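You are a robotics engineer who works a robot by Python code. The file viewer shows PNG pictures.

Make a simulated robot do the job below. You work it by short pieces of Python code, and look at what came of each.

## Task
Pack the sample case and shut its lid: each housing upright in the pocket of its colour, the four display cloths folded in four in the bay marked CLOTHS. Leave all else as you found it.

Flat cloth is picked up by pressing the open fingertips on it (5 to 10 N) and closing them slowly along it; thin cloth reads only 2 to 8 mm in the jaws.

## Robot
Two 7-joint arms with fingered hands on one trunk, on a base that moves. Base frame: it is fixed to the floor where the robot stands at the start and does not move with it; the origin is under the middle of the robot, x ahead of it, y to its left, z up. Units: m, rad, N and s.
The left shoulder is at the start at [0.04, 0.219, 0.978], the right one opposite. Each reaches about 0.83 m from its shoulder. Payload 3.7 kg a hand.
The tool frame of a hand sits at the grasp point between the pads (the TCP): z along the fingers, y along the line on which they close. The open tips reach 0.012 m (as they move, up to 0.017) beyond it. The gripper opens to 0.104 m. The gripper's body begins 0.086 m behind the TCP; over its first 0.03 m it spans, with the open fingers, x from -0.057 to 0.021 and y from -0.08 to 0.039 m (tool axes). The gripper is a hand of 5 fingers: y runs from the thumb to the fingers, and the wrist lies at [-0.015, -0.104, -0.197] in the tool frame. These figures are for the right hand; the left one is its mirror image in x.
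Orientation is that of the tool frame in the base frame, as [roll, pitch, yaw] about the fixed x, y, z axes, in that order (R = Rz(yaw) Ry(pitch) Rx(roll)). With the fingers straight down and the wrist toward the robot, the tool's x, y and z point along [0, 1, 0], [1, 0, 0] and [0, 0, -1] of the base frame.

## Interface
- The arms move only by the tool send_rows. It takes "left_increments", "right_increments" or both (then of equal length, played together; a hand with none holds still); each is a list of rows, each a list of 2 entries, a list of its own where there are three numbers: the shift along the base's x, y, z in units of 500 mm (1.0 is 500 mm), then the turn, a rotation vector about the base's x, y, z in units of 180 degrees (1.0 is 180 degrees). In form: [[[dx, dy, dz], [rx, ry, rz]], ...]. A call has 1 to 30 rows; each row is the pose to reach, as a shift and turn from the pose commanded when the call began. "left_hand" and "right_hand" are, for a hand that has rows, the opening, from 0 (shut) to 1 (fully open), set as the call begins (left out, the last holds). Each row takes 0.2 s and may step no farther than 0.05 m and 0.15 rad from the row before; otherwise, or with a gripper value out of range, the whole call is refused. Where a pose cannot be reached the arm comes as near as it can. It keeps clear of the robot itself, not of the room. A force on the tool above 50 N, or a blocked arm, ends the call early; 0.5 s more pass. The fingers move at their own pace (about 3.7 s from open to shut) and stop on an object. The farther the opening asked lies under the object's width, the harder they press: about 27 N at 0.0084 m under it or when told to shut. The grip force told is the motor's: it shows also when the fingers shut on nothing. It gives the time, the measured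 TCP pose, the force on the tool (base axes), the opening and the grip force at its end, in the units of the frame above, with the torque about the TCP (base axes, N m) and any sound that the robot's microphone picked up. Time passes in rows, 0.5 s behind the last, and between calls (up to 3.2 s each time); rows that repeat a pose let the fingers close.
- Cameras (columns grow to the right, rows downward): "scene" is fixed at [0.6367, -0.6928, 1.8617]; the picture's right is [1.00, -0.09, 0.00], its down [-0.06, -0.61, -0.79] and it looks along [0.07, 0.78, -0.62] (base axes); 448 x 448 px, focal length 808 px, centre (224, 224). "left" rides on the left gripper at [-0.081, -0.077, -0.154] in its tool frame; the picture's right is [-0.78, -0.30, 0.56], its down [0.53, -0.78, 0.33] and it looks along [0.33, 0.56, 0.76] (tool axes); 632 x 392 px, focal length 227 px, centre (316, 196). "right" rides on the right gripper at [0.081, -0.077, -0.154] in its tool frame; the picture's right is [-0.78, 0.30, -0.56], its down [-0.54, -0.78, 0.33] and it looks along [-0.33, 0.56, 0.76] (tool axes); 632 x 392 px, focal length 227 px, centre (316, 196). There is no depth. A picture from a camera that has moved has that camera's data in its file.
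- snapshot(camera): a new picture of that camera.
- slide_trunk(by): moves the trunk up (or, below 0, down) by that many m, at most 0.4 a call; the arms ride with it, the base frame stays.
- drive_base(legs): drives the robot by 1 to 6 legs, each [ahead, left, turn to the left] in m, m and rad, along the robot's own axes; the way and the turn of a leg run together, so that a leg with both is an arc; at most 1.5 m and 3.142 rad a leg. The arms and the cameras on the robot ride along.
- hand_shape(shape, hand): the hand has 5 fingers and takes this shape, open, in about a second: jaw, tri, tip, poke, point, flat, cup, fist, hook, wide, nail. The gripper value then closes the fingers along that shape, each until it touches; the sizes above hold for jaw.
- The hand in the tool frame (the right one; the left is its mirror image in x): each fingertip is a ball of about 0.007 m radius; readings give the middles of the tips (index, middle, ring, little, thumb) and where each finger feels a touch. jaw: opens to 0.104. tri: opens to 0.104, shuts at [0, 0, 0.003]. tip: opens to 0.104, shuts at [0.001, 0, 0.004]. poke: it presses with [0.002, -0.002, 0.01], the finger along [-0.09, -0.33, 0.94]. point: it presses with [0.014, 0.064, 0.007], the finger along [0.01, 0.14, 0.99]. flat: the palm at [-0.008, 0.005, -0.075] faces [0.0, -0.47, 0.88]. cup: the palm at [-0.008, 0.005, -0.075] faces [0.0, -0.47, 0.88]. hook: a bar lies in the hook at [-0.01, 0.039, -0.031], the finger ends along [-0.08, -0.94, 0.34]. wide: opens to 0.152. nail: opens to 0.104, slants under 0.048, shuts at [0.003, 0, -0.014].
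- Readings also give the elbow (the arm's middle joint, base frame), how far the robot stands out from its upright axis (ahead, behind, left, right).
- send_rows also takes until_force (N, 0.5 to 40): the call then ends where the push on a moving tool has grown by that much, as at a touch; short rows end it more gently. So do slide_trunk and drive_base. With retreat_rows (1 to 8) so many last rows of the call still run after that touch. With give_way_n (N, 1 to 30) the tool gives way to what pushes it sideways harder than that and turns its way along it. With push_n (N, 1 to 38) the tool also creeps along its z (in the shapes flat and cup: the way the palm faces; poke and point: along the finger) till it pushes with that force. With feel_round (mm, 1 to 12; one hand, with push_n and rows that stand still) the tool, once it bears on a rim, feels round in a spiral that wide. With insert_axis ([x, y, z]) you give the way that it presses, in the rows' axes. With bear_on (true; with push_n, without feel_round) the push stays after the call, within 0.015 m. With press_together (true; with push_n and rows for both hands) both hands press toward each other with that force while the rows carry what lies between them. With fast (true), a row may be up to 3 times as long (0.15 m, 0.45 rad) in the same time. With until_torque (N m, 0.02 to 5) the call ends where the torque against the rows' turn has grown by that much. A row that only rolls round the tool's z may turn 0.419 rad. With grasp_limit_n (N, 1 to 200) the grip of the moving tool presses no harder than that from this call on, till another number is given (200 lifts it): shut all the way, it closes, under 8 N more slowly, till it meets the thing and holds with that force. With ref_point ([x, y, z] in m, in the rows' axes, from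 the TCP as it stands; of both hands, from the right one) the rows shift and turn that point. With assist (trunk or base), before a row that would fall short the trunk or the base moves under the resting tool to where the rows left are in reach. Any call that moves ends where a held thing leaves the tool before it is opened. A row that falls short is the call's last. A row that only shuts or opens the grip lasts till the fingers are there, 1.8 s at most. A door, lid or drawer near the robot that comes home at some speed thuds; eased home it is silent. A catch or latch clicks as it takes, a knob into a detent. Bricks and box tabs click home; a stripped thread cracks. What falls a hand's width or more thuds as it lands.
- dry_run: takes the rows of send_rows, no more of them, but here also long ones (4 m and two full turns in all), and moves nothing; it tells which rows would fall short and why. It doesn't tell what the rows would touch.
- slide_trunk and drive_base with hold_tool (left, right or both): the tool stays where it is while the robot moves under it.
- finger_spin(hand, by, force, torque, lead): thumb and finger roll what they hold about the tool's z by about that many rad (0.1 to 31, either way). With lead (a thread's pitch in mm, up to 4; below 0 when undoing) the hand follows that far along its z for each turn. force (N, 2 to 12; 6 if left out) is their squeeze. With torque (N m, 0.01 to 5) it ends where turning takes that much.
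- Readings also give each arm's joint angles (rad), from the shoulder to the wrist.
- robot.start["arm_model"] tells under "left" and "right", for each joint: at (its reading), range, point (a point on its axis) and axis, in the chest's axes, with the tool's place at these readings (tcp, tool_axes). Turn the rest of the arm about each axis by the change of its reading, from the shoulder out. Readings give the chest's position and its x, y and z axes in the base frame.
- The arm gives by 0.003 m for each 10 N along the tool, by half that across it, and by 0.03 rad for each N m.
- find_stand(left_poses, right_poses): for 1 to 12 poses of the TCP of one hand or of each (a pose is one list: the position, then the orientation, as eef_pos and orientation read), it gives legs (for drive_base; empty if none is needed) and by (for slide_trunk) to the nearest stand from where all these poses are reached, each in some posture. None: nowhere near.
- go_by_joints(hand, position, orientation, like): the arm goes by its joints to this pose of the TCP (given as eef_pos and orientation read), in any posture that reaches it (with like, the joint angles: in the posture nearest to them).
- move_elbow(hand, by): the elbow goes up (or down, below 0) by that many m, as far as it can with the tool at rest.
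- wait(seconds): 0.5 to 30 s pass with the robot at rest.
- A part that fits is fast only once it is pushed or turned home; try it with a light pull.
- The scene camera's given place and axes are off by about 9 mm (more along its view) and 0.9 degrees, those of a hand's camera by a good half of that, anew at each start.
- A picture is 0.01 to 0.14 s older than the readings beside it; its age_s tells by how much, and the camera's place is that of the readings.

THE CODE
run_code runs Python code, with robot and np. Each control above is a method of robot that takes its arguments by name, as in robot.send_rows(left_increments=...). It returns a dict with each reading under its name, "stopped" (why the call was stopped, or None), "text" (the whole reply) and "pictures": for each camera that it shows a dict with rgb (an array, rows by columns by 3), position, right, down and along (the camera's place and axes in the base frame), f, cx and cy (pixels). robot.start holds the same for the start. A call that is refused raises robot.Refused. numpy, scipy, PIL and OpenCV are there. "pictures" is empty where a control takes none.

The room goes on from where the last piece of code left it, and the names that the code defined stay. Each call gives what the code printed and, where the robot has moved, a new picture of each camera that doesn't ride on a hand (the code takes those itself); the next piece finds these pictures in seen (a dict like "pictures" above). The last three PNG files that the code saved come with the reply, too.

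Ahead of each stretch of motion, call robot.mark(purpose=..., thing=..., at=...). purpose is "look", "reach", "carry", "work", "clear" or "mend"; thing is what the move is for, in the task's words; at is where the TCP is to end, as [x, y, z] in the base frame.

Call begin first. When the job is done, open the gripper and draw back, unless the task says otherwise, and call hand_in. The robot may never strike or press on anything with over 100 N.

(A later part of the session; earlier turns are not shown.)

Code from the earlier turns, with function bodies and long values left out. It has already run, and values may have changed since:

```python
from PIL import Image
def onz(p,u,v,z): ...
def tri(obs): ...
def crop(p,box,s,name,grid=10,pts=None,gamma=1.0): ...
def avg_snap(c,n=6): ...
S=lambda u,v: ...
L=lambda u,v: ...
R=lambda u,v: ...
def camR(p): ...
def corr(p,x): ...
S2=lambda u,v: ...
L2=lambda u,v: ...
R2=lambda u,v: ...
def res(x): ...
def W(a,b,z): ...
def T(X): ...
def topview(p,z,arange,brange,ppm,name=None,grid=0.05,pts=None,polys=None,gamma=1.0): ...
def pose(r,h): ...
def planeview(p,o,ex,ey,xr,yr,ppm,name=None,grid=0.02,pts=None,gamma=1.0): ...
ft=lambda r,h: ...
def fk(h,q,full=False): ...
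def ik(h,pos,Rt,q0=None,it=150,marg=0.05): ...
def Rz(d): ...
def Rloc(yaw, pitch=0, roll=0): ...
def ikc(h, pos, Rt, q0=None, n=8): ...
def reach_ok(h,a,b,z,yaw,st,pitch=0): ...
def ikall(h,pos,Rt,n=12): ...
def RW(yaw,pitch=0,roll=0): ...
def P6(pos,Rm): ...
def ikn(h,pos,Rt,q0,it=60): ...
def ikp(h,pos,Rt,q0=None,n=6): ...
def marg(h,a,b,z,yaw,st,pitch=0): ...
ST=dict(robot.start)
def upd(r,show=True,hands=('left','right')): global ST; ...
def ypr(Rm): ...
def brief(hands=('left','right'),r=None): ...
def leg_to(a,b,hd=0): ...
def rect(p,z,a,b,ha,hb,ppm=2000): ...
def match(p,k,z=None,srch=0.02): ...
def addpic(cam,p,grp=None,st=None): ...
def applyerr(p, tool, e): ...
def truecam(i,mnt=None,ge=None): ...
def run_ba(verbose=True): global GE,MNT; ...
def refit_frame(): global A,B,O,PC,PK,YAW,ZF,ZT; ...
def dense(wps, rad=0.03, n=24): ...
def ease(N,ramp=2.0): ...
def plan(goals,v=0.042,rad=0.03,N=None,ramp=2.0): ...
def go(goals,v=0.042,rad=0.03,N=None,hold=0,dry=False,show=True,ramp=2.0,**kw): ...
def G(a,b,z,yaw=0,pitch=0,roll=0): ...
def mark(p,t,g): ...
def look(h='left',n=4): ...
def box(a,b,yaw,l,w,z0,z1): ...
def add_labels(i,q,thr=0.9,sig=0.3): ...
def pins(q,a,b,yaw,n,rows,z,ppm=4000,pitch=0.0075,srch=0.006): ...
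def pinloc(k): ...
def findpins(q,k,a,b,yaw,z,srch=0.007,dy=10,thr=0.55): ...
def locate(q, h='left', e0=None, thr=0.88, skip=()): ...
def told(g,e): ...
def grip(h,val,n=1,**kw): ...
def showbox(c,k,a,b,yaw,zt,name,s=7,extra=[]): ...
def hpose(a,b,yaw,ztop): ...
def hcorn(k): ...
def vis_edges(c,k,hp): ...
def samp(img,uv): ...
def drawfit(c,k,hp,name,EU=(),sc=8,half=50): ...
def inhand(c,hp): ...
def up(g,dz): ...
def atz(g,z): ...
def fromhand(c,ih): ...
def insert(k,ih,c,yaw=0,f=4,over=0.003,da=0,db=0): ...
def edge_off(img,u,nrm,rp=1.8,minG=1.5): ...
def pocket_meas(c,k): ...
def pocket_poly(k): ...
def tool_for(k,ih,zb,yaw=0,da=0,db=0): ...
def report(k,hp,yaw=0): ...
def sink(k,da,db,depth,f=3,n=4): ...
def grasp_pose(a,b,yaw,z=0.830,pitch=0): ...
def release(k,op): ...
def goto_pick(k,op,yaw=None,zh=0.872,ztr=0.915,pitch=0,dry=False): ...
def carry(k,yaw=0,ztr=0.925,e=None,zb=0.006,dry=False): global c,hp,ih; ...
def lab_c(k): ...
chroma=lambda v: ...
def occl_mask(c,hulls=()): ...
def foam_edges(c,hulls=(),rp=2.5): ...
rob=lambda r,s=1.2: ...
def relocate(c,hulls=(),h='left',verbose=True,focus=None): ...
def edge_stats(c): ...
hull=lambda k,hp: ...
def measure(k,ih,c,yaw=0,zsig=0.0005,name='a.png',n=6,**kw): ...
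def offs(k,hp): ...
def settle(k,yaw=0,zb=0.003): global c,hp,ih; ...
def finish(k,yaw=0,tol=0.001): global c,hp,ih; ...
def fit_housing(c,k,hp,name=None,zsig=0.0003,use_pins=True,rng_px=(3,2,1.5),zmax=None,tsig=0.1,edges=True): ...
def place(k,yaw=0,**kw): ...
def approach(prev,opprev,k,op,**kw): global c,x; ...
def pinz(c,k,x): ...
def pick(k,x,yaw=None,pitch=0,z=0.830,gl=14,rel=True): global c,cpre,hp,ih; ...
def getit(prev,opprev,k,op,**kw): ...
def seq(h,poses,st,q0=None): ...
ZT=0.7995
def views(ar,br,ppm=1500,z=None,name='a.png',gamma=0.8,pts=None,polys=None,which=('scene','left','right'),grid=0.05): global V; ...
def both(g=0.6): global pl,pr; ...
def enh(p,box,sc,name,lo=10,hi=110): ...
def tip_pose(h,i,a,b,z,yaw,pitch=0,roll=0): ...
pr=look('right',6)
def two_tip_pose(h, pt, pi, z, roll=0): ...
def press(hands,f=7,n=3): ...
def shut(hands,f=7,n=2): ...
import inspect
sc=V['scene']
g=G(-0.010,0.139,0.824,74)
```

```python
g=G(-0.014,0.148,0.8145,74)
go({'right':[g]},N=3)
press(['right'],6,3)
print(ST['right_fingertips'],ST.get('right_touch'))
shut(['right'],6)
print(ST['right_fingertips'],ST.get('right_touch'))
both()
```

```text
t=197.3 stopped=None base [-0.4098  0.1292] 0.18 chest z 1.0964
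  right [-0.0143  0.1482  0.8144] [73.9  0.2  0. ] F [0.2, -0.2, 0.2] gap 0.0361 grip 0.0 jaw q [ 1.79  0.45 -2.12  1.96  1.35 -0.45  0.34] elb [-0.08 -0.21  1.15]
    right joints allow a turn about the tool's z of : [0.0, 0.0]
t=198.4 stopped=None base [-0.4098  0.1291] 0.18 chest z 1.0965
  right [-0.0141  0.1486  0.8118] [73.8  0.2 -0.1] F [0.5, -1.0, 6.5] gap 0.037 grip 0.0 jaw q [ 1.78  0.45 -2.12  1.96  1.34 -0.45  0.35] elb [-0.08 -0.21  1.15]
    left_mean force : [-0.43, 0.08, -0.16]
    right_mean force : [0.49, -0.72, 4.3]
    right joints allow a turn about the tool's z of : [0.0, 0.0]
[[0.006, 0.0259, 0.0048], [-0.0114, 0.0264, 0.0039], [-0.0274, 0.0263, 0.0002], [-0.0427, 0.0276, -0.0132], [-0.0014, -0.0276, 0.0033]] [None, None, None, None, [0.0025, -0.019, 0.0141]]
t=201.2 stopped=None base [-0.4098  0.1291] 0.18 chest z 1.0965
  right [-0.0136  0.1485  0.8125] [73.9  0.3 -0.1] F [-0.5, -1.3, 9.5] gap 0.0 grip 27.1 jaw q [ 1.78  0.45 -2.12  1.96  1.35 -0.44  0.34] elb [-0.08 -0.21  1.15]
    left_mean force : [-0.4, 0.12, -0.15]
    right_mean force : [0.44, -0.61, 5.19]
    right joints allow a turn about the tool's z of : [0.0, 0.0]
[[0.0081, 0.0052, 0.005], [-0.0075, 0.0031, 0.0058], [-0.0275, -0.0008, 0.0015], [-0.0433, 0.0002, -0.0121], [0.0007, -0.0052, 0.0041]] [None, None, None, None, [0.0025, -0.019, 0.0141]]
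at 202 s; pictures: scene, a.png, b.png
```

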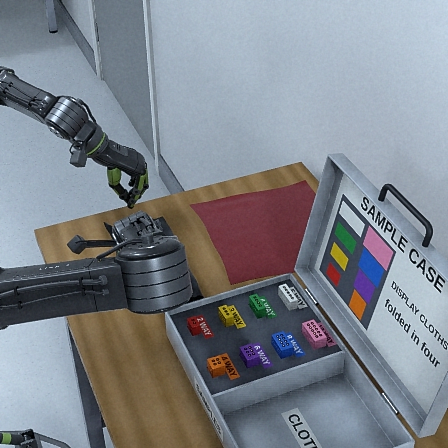

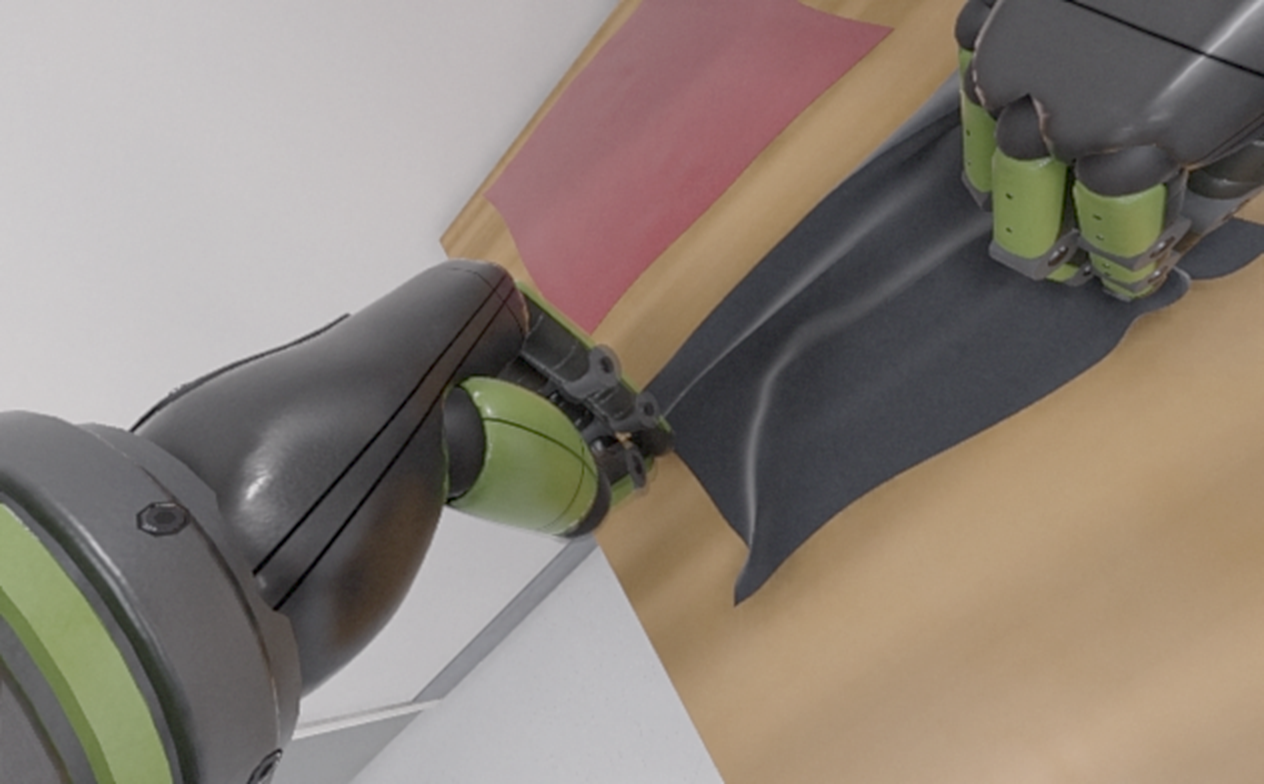

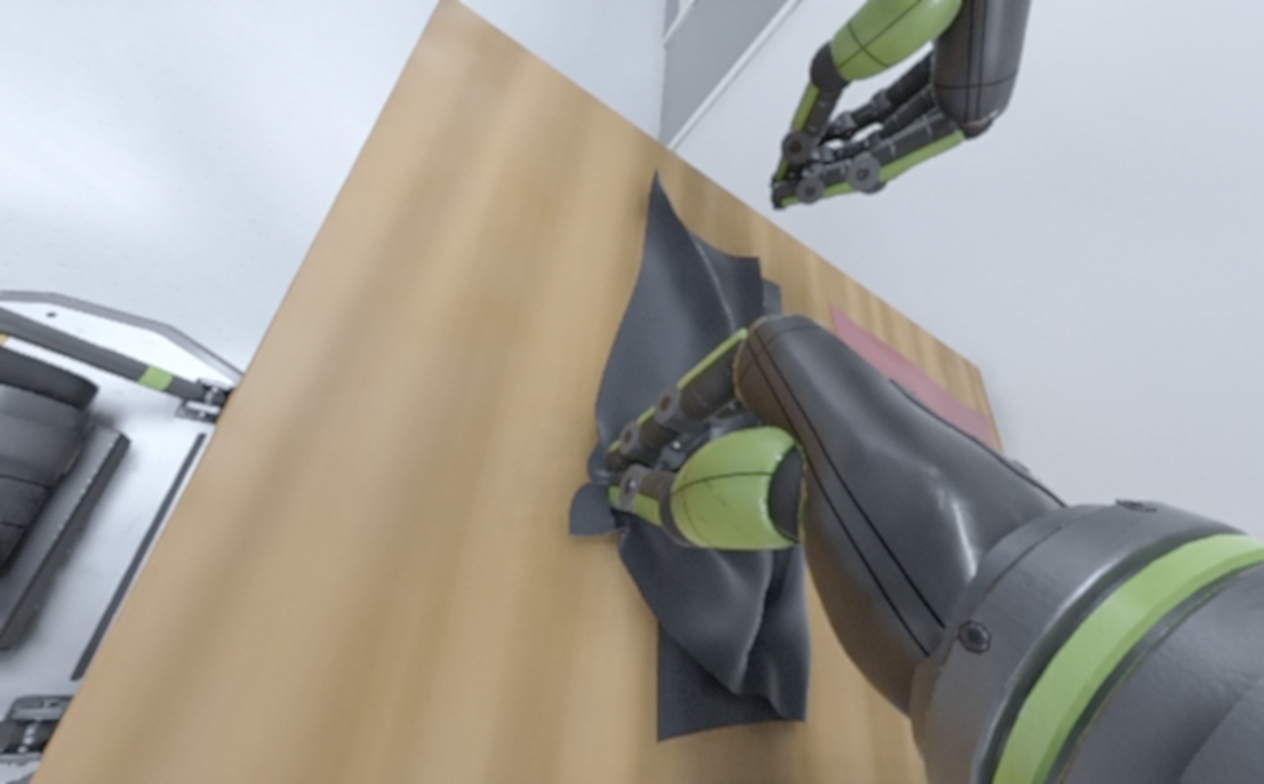

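```python
r=upd(robot.wait(seconds=0.5))
print(ST['left_fingertips'])
views((-0.08,0.18),(0.03,0.38),ppm=1700,name='c.png',gamma=0.6)
both()
```

```text
t=202.1 stopped=None base [-0.4098  0.1292] 0.18 chest z 1.0964
  left [0.0362 0.322  0.8663] [-15.1  -0.5   0. ] F [-0.5, 0.2, -0.2] gap 0.0007 grip 3.3 jaw q [ 1.35  1.07 -1.44  2.2   0.95 -1.19  0.96] elb [-0.21  0.62  1.06]
  right [-0.0136  0.1487  0.8125] [73.9  0.3 -0.1] F [0.7, -0.2, 5.0] gap 0.0 grip 27.1 jaw q [ 1.78  0.45 -2.12  1.96  1.34 -0.44  0.35] elb [-0.08 -0.21  1.15]
    left_mean force : [-0.39, 0.16, -0.16]
    right_mean force : [0.56, -0.29, 5.09]
[[-0.0081, 0.0012, 0.0033], [0.0103, 0.0025, 0.0026], [0.0267, 0.0043, 0.0002], [0.0417, 0.0053, -0.0129], [0.0004, -0.0003, -0.0019]]
at 202 s; pictures: scene, c.png, a.png, b.png
```

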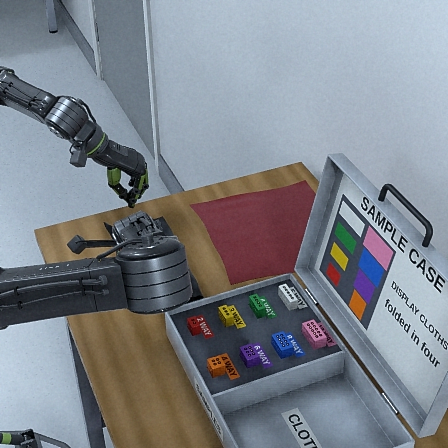

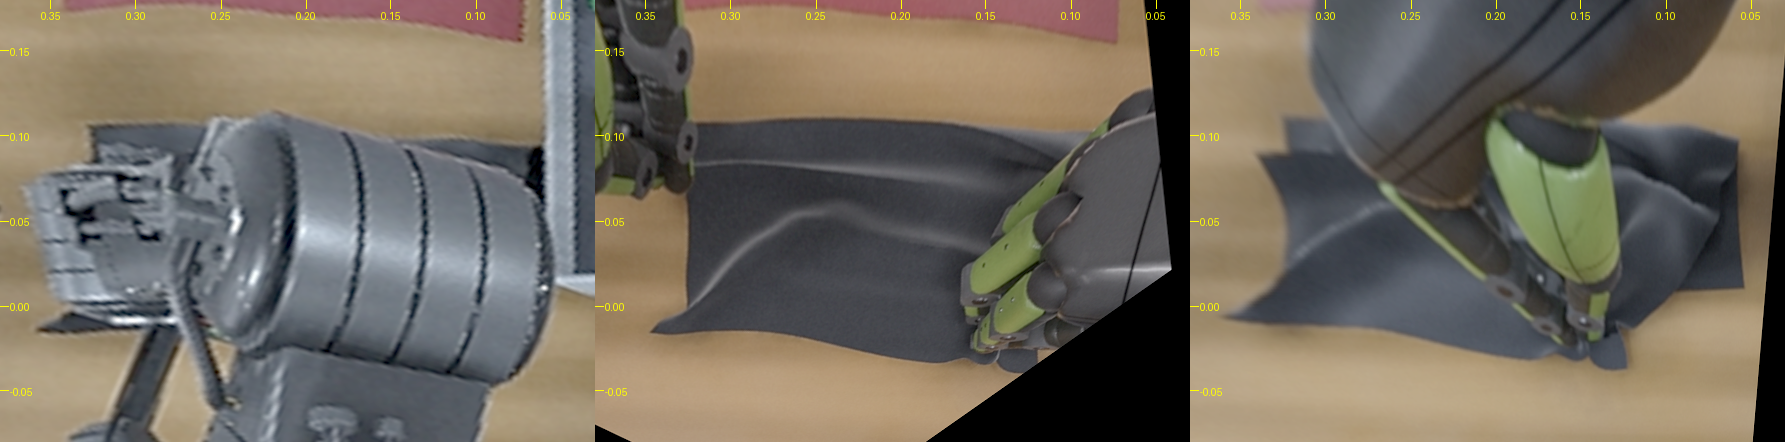

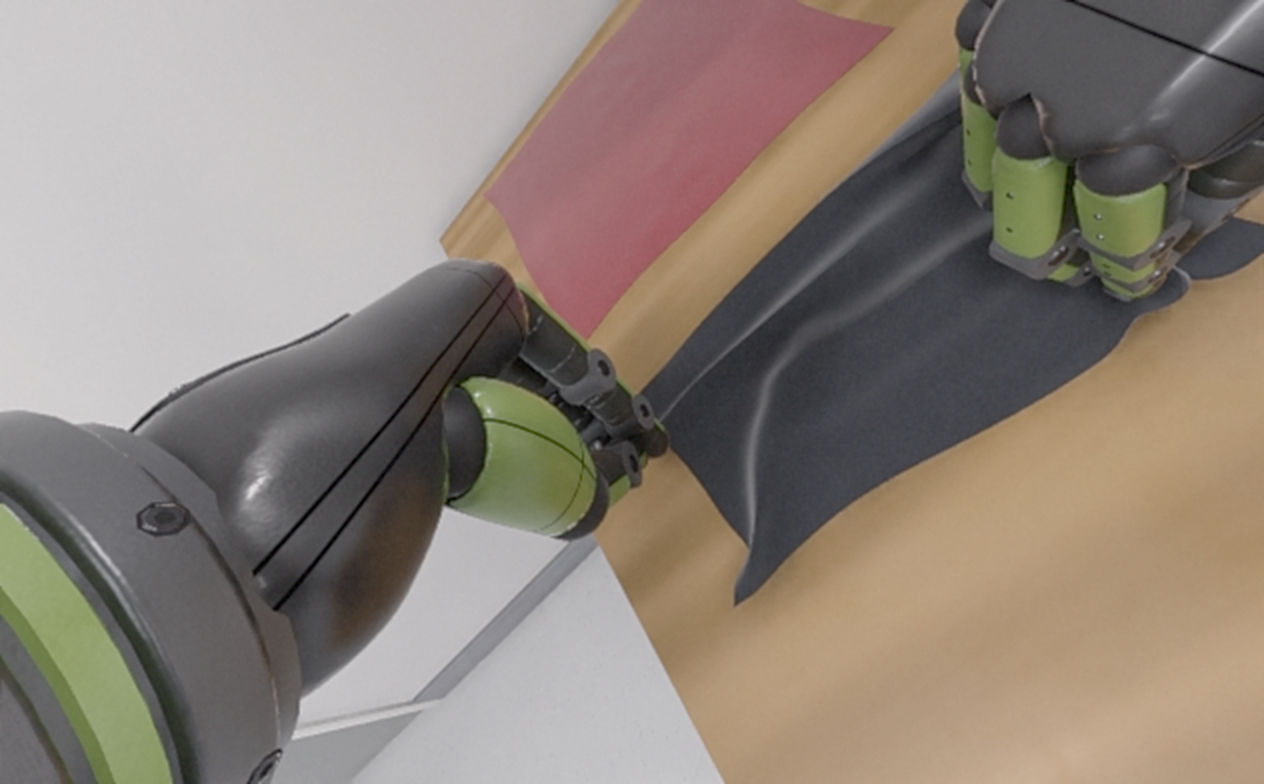

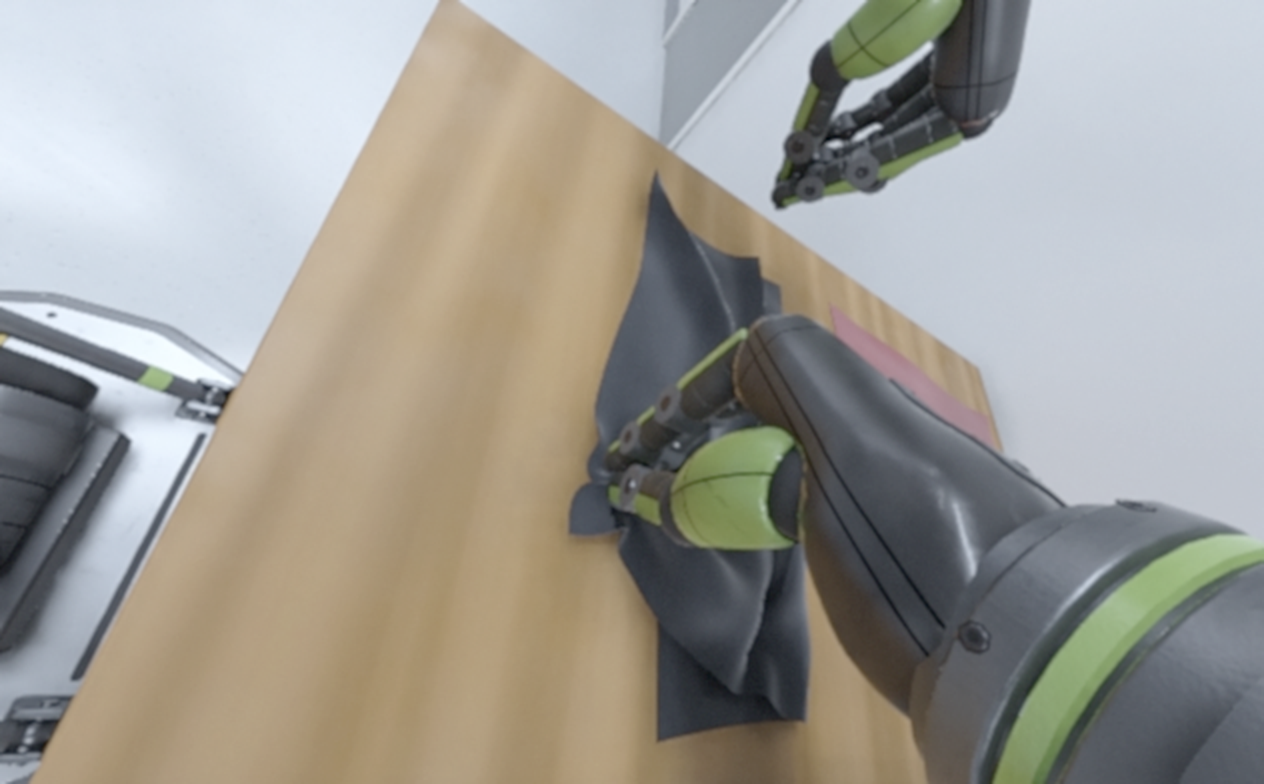

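```python
g=G(0.017,0.301,0.8145,-15)
mark('mend','black cloth',g)
go({'left':[up(g,0.02),g]},v=0.02,left_hand=0.24)
print(np.round([T(x) for x in ft(ST,'left')],4))
press(['left'],5,3)
shut(['left'],5)
print(ST['left_fingertips'],ST['right_gripper_force'])
both()
```

```text
t=203.7 stopped=None base [-0.4098  0.1292] 0.18 chest z 1.0964
  left [0.0171 0.3005 0.8144] [-15.1  -0.1  -0.1] F [-0.6, 0.0, -0.3] gap 0.0264 grip 0.1 jaw q [ 1.22  1.02 -1.49  2.24  0.73 -1.16  1.09] elb [-0.2   0.61  1.04]
    left joints allow a turn about the tool's z of : [3.84, -1.92]
[[ 0.0345  0.2893  0.8103]
 [ 0.0395  0.3057  0.8111]
 [ 0.0435  0.3213  0.8144]
 [ 0.0492  0.3357  0.8261]
 [-0.0034  0.3062  0.8112]]
t=204.4 stopped=None base [-0.4098  0.1292] 0.18 chest z 1.0964
  left [0.0176 0.3003 0.8127] [-15.1   0.2  -0.1] F [-1.0, 0.8, 6.1] gap 0.0266 grip 0.1 jaw q [ 1.21  1.02 -1.49  2.24  0.72 -1.16  1.09] elb [-0.2   0.61  1.03]
    left_mean force : [-0.57, 0.28, 2.7]
    right_mean force : [0.57, 0.03, 4.75]
    left joints allow a turn about the tool's z of : [3.84, -1.92]
t=206.6 stopped=None base [-0.4098  0.1291] 0.18 chest z 1.0963
  left [0.0173 0.2999 0.8126] [-15.1   0.   -0.2] F [-0.8, -0.9, 3.5] gap 0.0 grip 27.6 jaw q [ 1.21  1.02 -1.49  2.24  0.72 -1.16  1.09] elb [-0.2   0.61  1.03]
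    left_mean force : [-1.0, -0.29, 4.21]
    right_mean force : [0.25, 0.04, 5.16]
    left joints allow a turn about the tool's z of : [3.84, -1.92]
[[-0.0071, 0.0021, 0.0044], [0.0123, -0.0033, 0.0027], [0.0271, -0.0006, 0.0006], [0.0424, 0.002, -0.0127], [0.0014, -0.0069, 0.0037]] 26.7
at 207 s; pictures: scene, a.png, b.png
```

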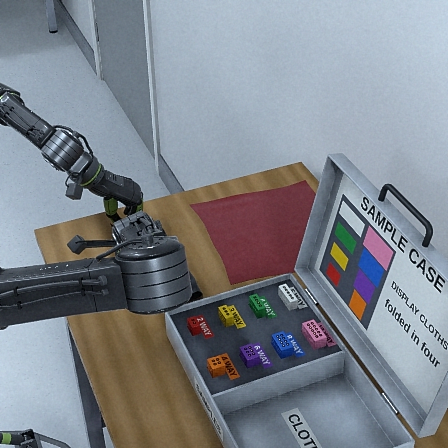

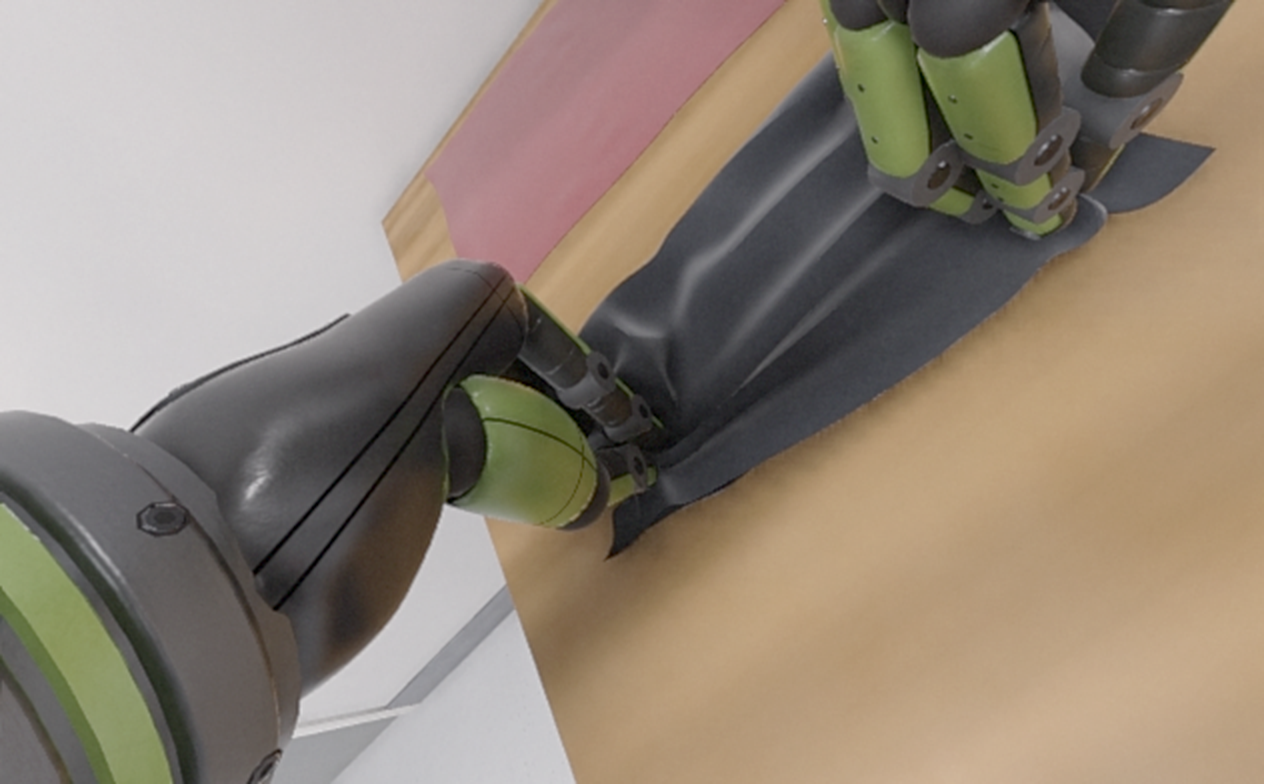

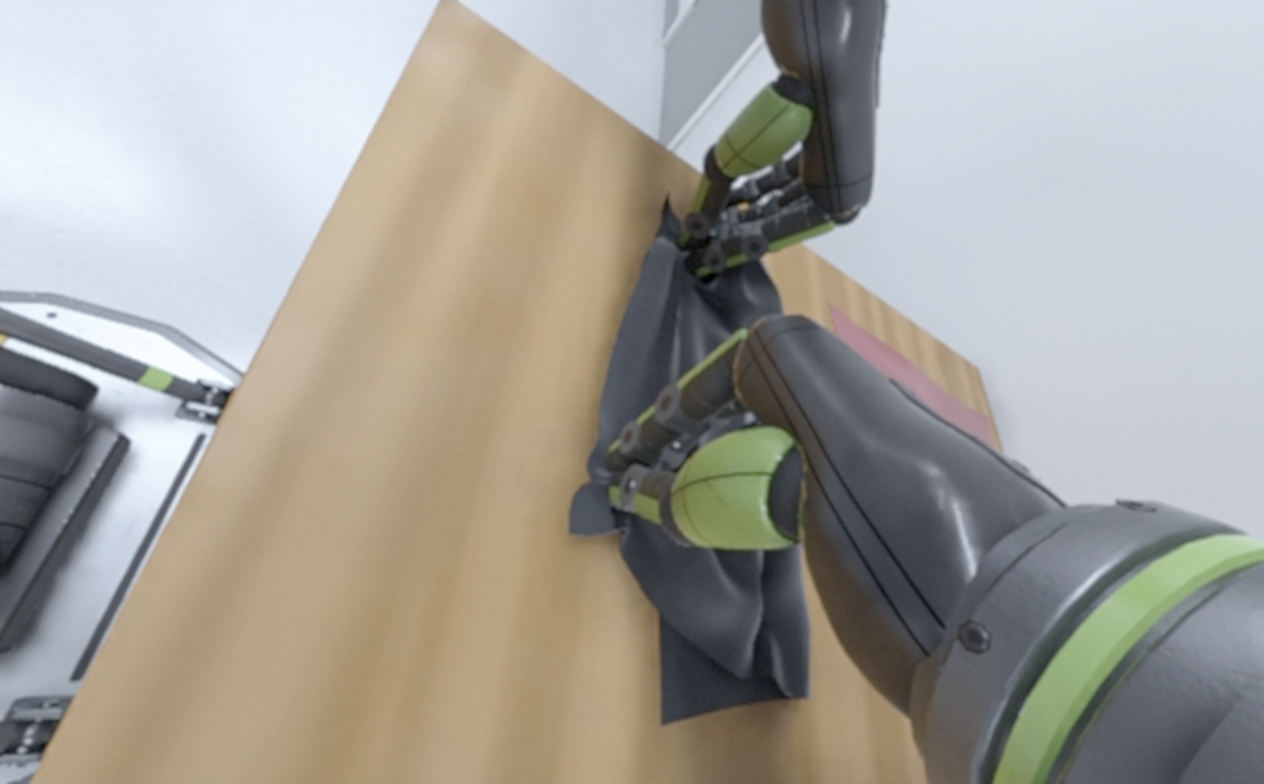

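```python
gl=G(0.065,0.292,0.872,-15);gr=G(0.050,0.138,0.872,74)
mark('work','black cloth',gl)
go({'left':[gl],'right':[gr]},v=0.018)
both()
print(ST['left_fingertips'],ST['right_fingertips'])
```

```text
t=208.6 stopped=None base [-0.4098  0.1292] 0.18 chest z 1.0964
  left [0.0651 0.2924 0.8709] [-15.1  -0.1   0.3] F [0.1, -1.6, -0.8] gap 0.0 grip 27.0 jaw q [ 1.35  0.93 -1.4   2.1   0.93 -1.24  0.96] elb [-0.17  0.59  1.06]
  right [0.0491 0.1377 0.8691] [74.1 -0.2  0.1] F [-0.8, 1.4, 0.1] gap 0.0 grip 27.3 jaw q [ 1.8   0.48 -1.97  1.75  1.82 -0.61 -0.14] elb [-0.09 -0.22  1.16]
    left joints allow a turn about the tool's z of : [3.665, -2.094]
    right joints allow a turn about the tool's z of : [0.175, -2.618]
[[-0.007, 0.0041, 0.0049], [0.0111, -0.0055, 0.0021], [0.0272, -0.0004, 0.0003], [0.0424, 0.002, -0.0127], [0.0, -0.0049, 0.0029]] [[0.0081, 0.0052, 0.005], [-0.0074, 0.0044, 0.0051], [-0.0275, -0.0008, 0.0015], [-0.0433, 0.0002, -0.0121], [0.0019, -0.0051, 0.0046]]
at 209 s; pictures: scene, a.png, b.png
```

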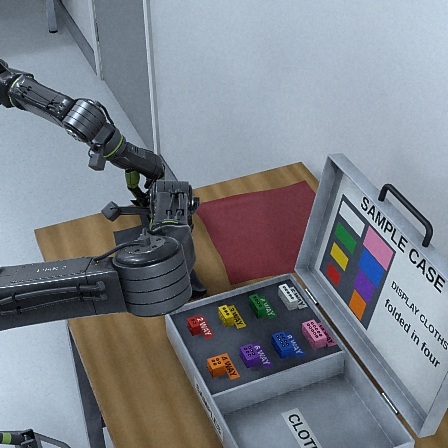

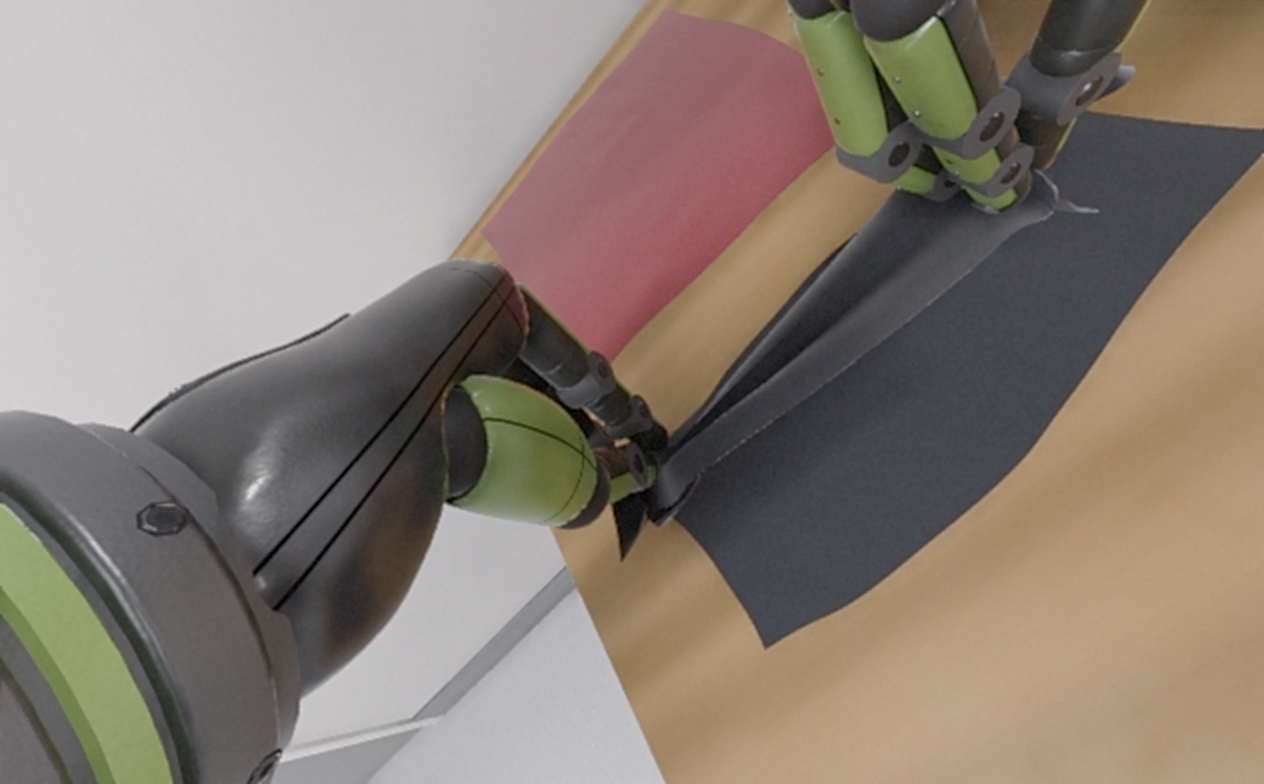

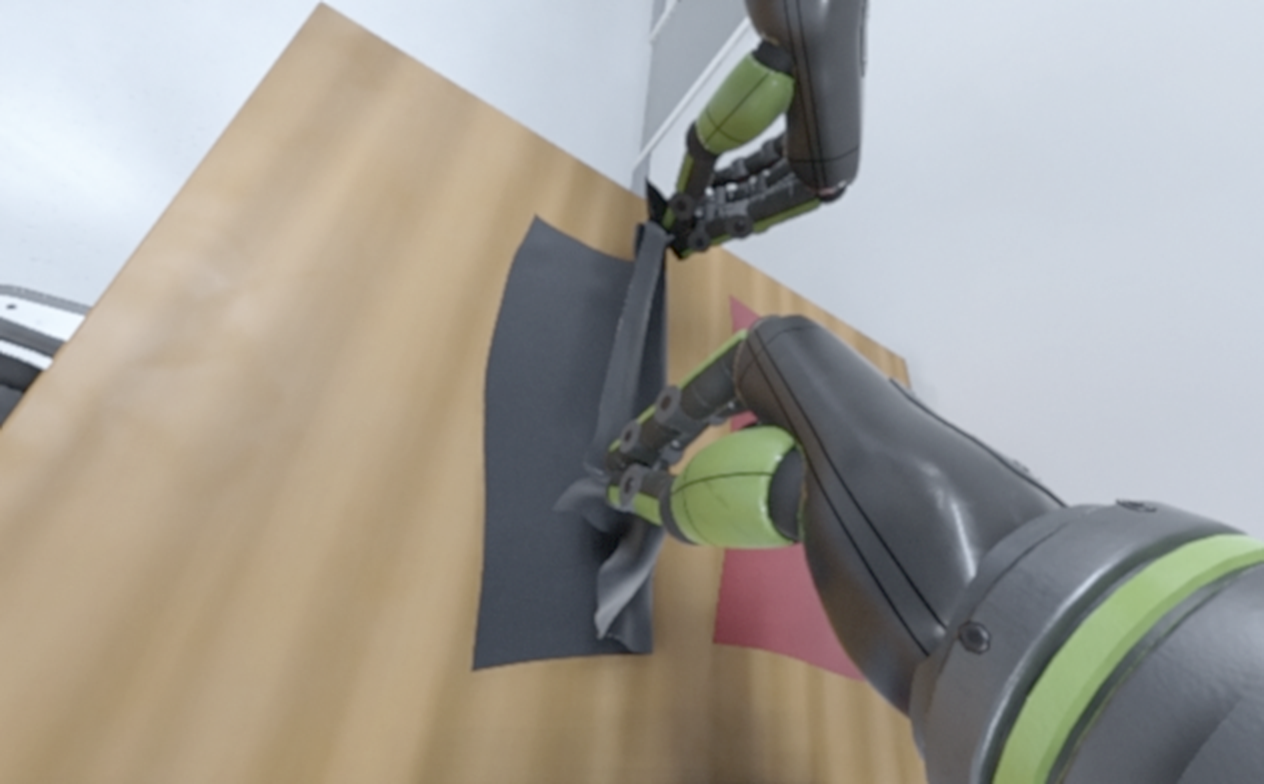

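```python
gl=G(0.150,0.282,0.912,-15);gr=G(0.138,0.125,0.912,66)
go({'left':[gl],'right':[gr]},v=0.02)
both()
views((-0.05,0.22),(0.02,0.38),ppm=1600,name='c.png',gamma=0.6)
```

```text
t=210.4 stopped=None base [-0.4098  0.1291] 0.18 chest z 1.0965
  left [0.1504 0.2818 0.9119] [-15.1   0.1   0. ] F [0.6, -3.2, -0.7] gap 0.0 grip 27.1 jaw q [ 1.45  0.76 -1.36  1.75  1.07 -1.22  0.76] elb [-0.13  0.55  1.07]
  right [0.1385 0.1251 0.9124] [66.3 -0.   0.3] F [-1.5, 3.3, 0.0] gap 0.0 grip 27.1 jaw q [ 1.8   0.42 -1.88  1.41  2.   -0.77 -0.3 ] elb [-0.08 -0.2   1.16]
    left joints allow a turn about the tool's z of : [2.094, -2.618]
    right joints allow a turn about the tool's z of : [2.967, -1.047]
at 216 s; pictures: scene, a.png, b.png, c.png
```

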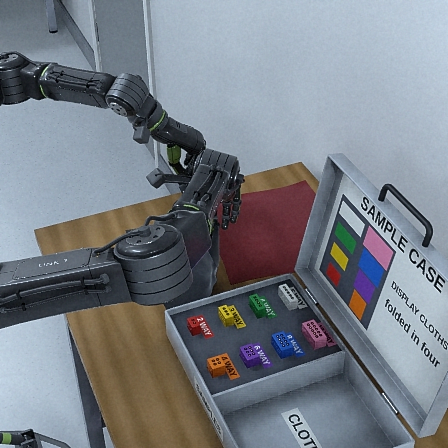

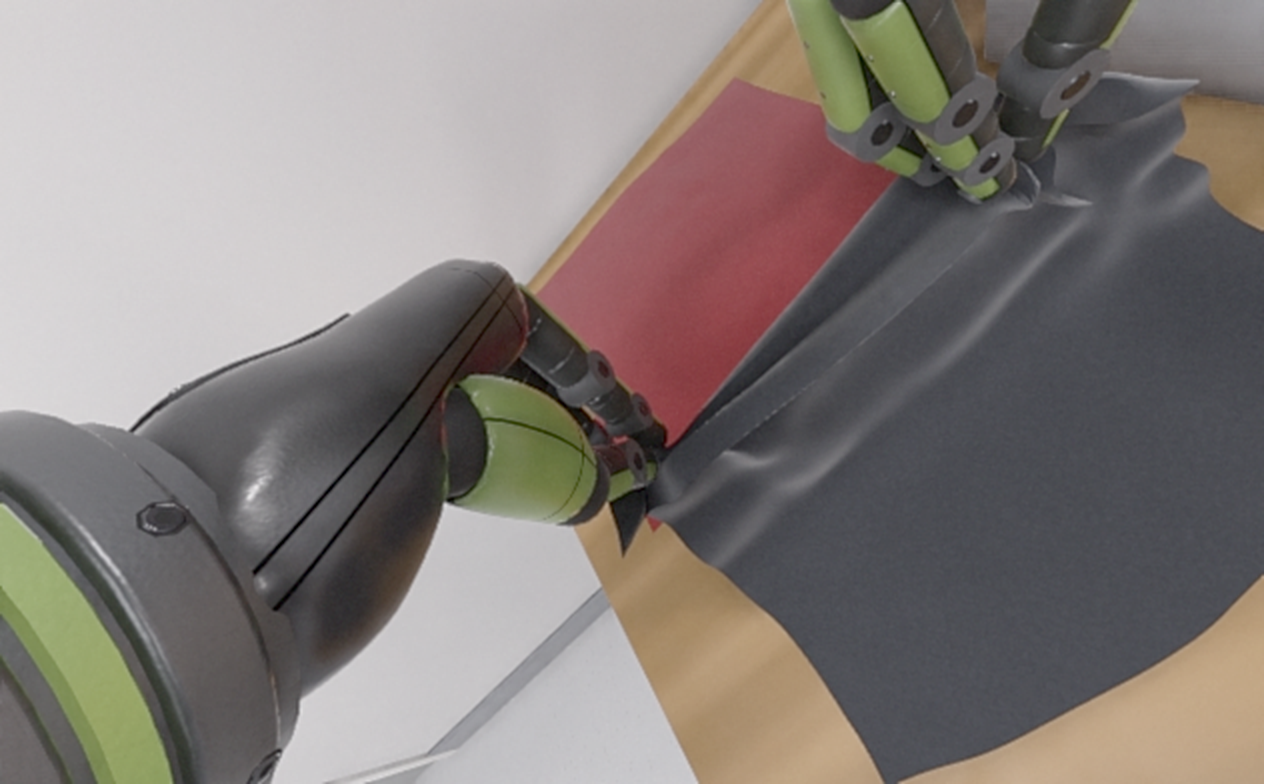

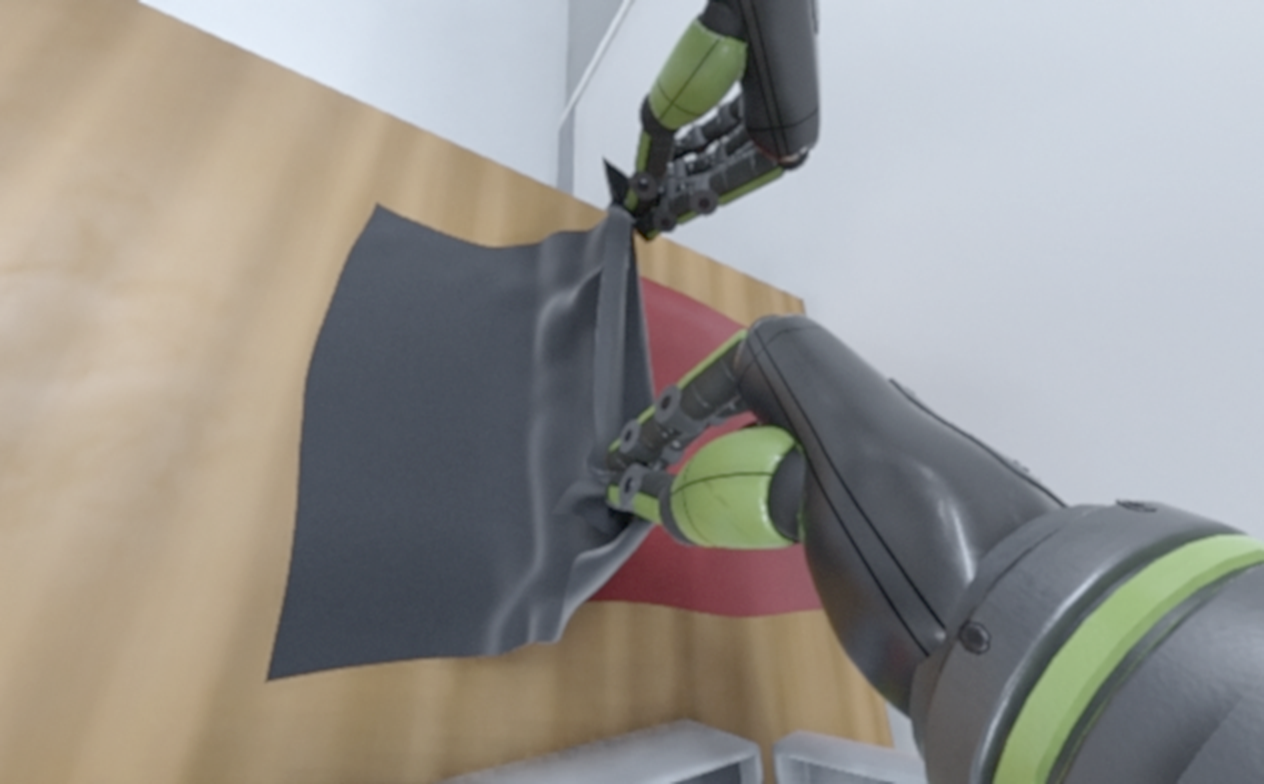

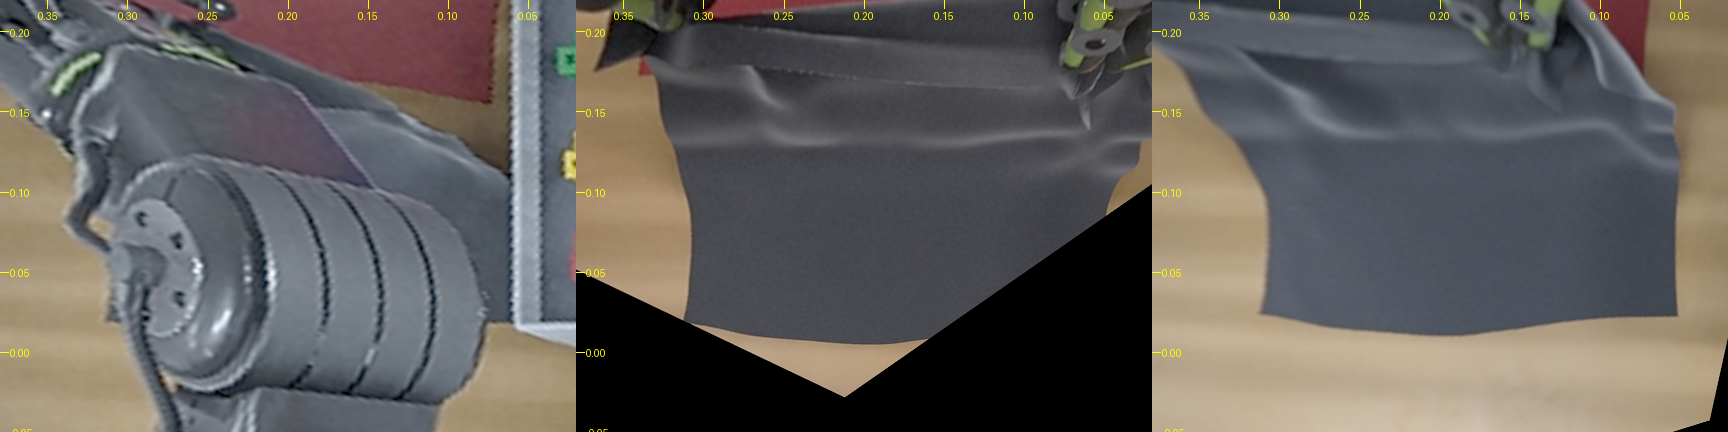

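```python
L=[G(0.176,0.274,0.892,-15),G(0.125,0.271,0.868,-12),G(0.070,0.268,0.826,-10)]
R_=[G(0.164,0.122,0.900,66),G(0.108,0.120,0.872,70),G(0.050,0.118,0.826,74)]
mark('work','black cloth',L[-1])
go({'left':L,'right':R_},v=0.018,rad=0.015)
both()
views((-0.05,0.22),(0.02,0.38),ppm=1600,name='c.png',gamma=0.6)
```

```text
t=218.9 stopped=None base [-0.4098  0.1291] 0.18 chest z 1.0965
  left [0.0694 0.2689 0.8257] [-10.2  -0.3   0. ] F [-0.2, -0.2, -0.6] gap 0.0 grip 26.3 jaw q [ 1.26  0.83 -1.46  2.06  0.76 -1.26  1.13] elb [-0.15  0.57  1.03]
  right [0.05   0.117  0.8256] [73.5  0.  -0.2] F [-0.4, 0.0, 0.0] gap 0.0 grip 27.5 jaw q [ 1.74  0.52 -2.04  1.76  1.76 -0.52 -0.17] elb [-0.09 -0.23  1.14]
    left joints allow a turn about the tool's z of : [3.665, -2.094]
    right joints allow a turn about the tool's z of : [0.0, -2.793]
at 219 s; pictures: scene, a.png, b.png, c.png
```

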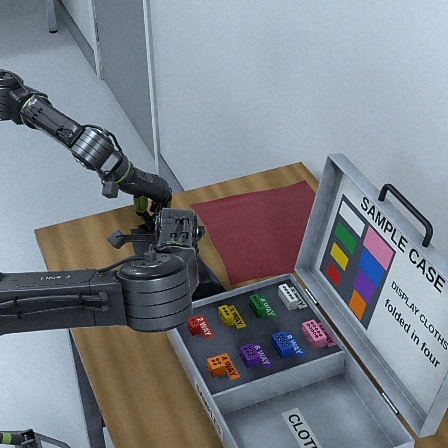

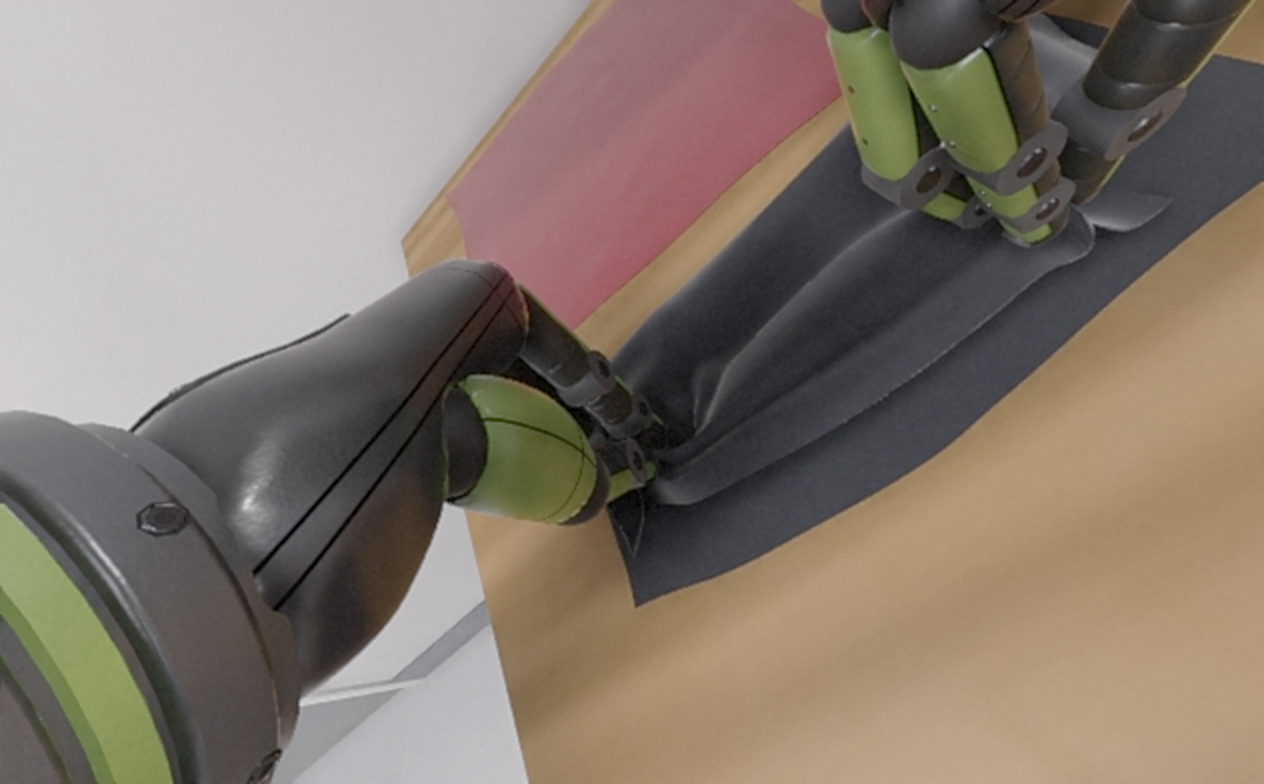

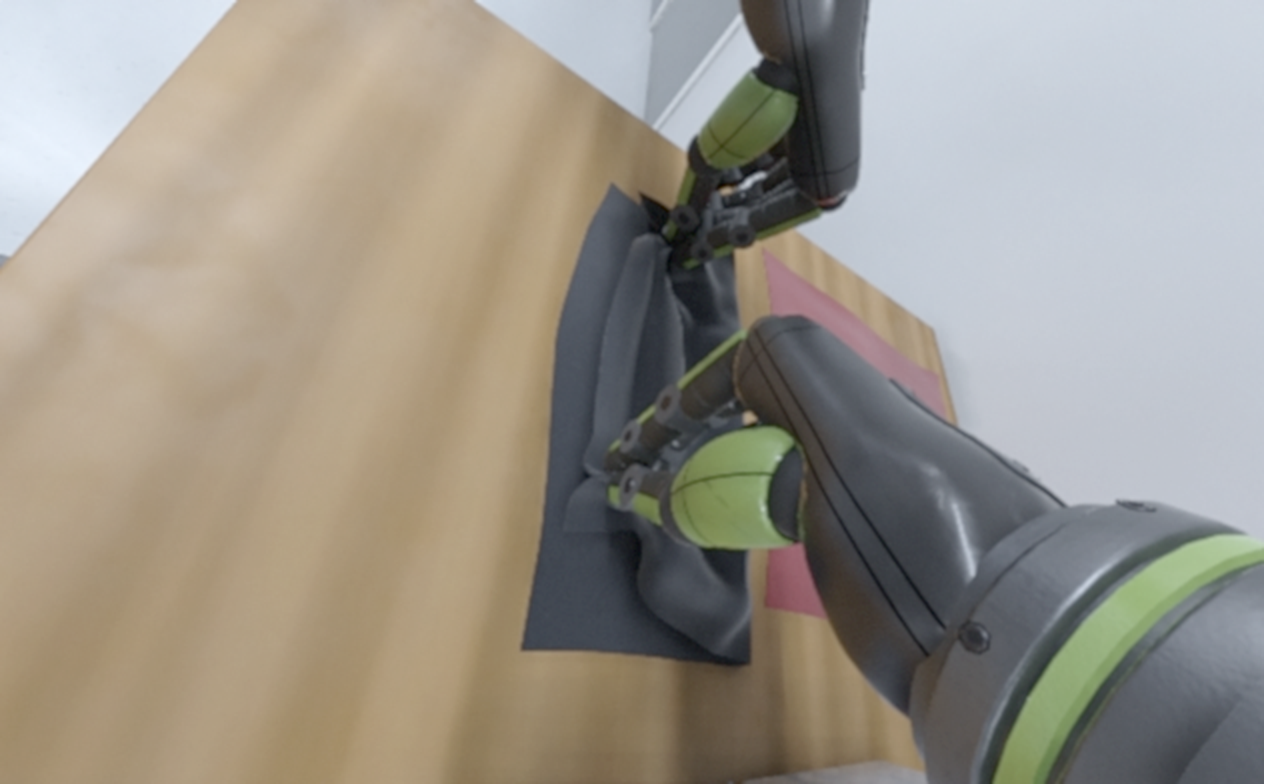

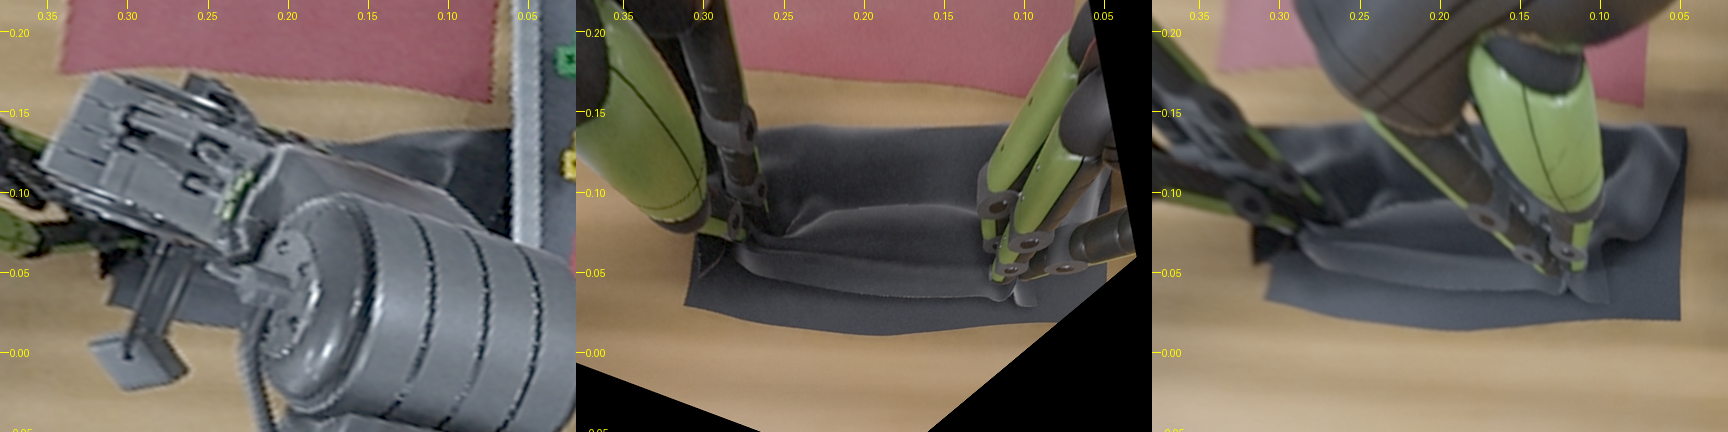

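```python
gl=G(0.060,0.269,0.8145,-10);gr=G(0.042,0.116,0.8145,74)
go({'left':[gl],'right':[gr]},N=3)
gl2=G(0.044,0.272,0.8145,-10);gr2=G(0.037,0.096,0.8145,74)
mark('clear','black cloth',gl2)
go({'left':[gl2],'right':[gr2]},N=7,hold=1,ramp=1.0,left_hand=0.36,right_hand=0.42,push_n=2)
both()
```

```text
t=219.9 stopped=None base [-0.4098  0.1291] 0.18 chest z 1.0965
  left [0.06   0.2687 0.8155] [-9.7  0.1 -0.2] F [-0.1, -0.9, 1.3] gap 0.0 grip 27.2 jaw q [ 1.23  0.84 -1.46  2.09  0.71 -1.26  1.17] elb [-0.16  0.57  1.02]
  right [0.0416 0.1164 0.8152] [74.1 -0.  -0.2] F [-0.1, 0.5, 1.2] gap 0.0 grip 27.0 jaw q [ 1.73  0.52 -2.06  1.78  1.72 -0.5  -0.14] elb [-0.09 -0.23  1.13]
    left joints allow a turn about the tool's z of : [3.84, -1.92]
    right joints allow a turn about the tool's z of : [0.0, -2.793]
t=222.2 stopped=None base [-0.4098  0.1291] 0.18 chest z 1.0965
  left [0.0446 0.2713 0.8127] [-10.2   0.4   0.2] F [-0.1, -0.1, 3.4] gap 0.037 grip 0.0 jaw q [ 1.22  0.87 -1.47  2.15  0.68 -1.27  1.19] elb [-0.16  0.58  1.02]
  right [0.0364 0.0955 0.812 ] [74.1 -0.   0.3] F [0.1, -0.1, 0.2] gap 0.0442 grip 0.1 jaw q [ 1.72  0.59 -2.05  1.81  1.74 -0.51 -0.2 ] elb [-0.1  -0.25  1.13]
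    left joints allow a turn about the tool's z of : [3.84, -1.92]
    right joints allow a turn about the tool's z of : [0.0, -2.793]
at 222 s; pictures: scene, a.png, b.png
```

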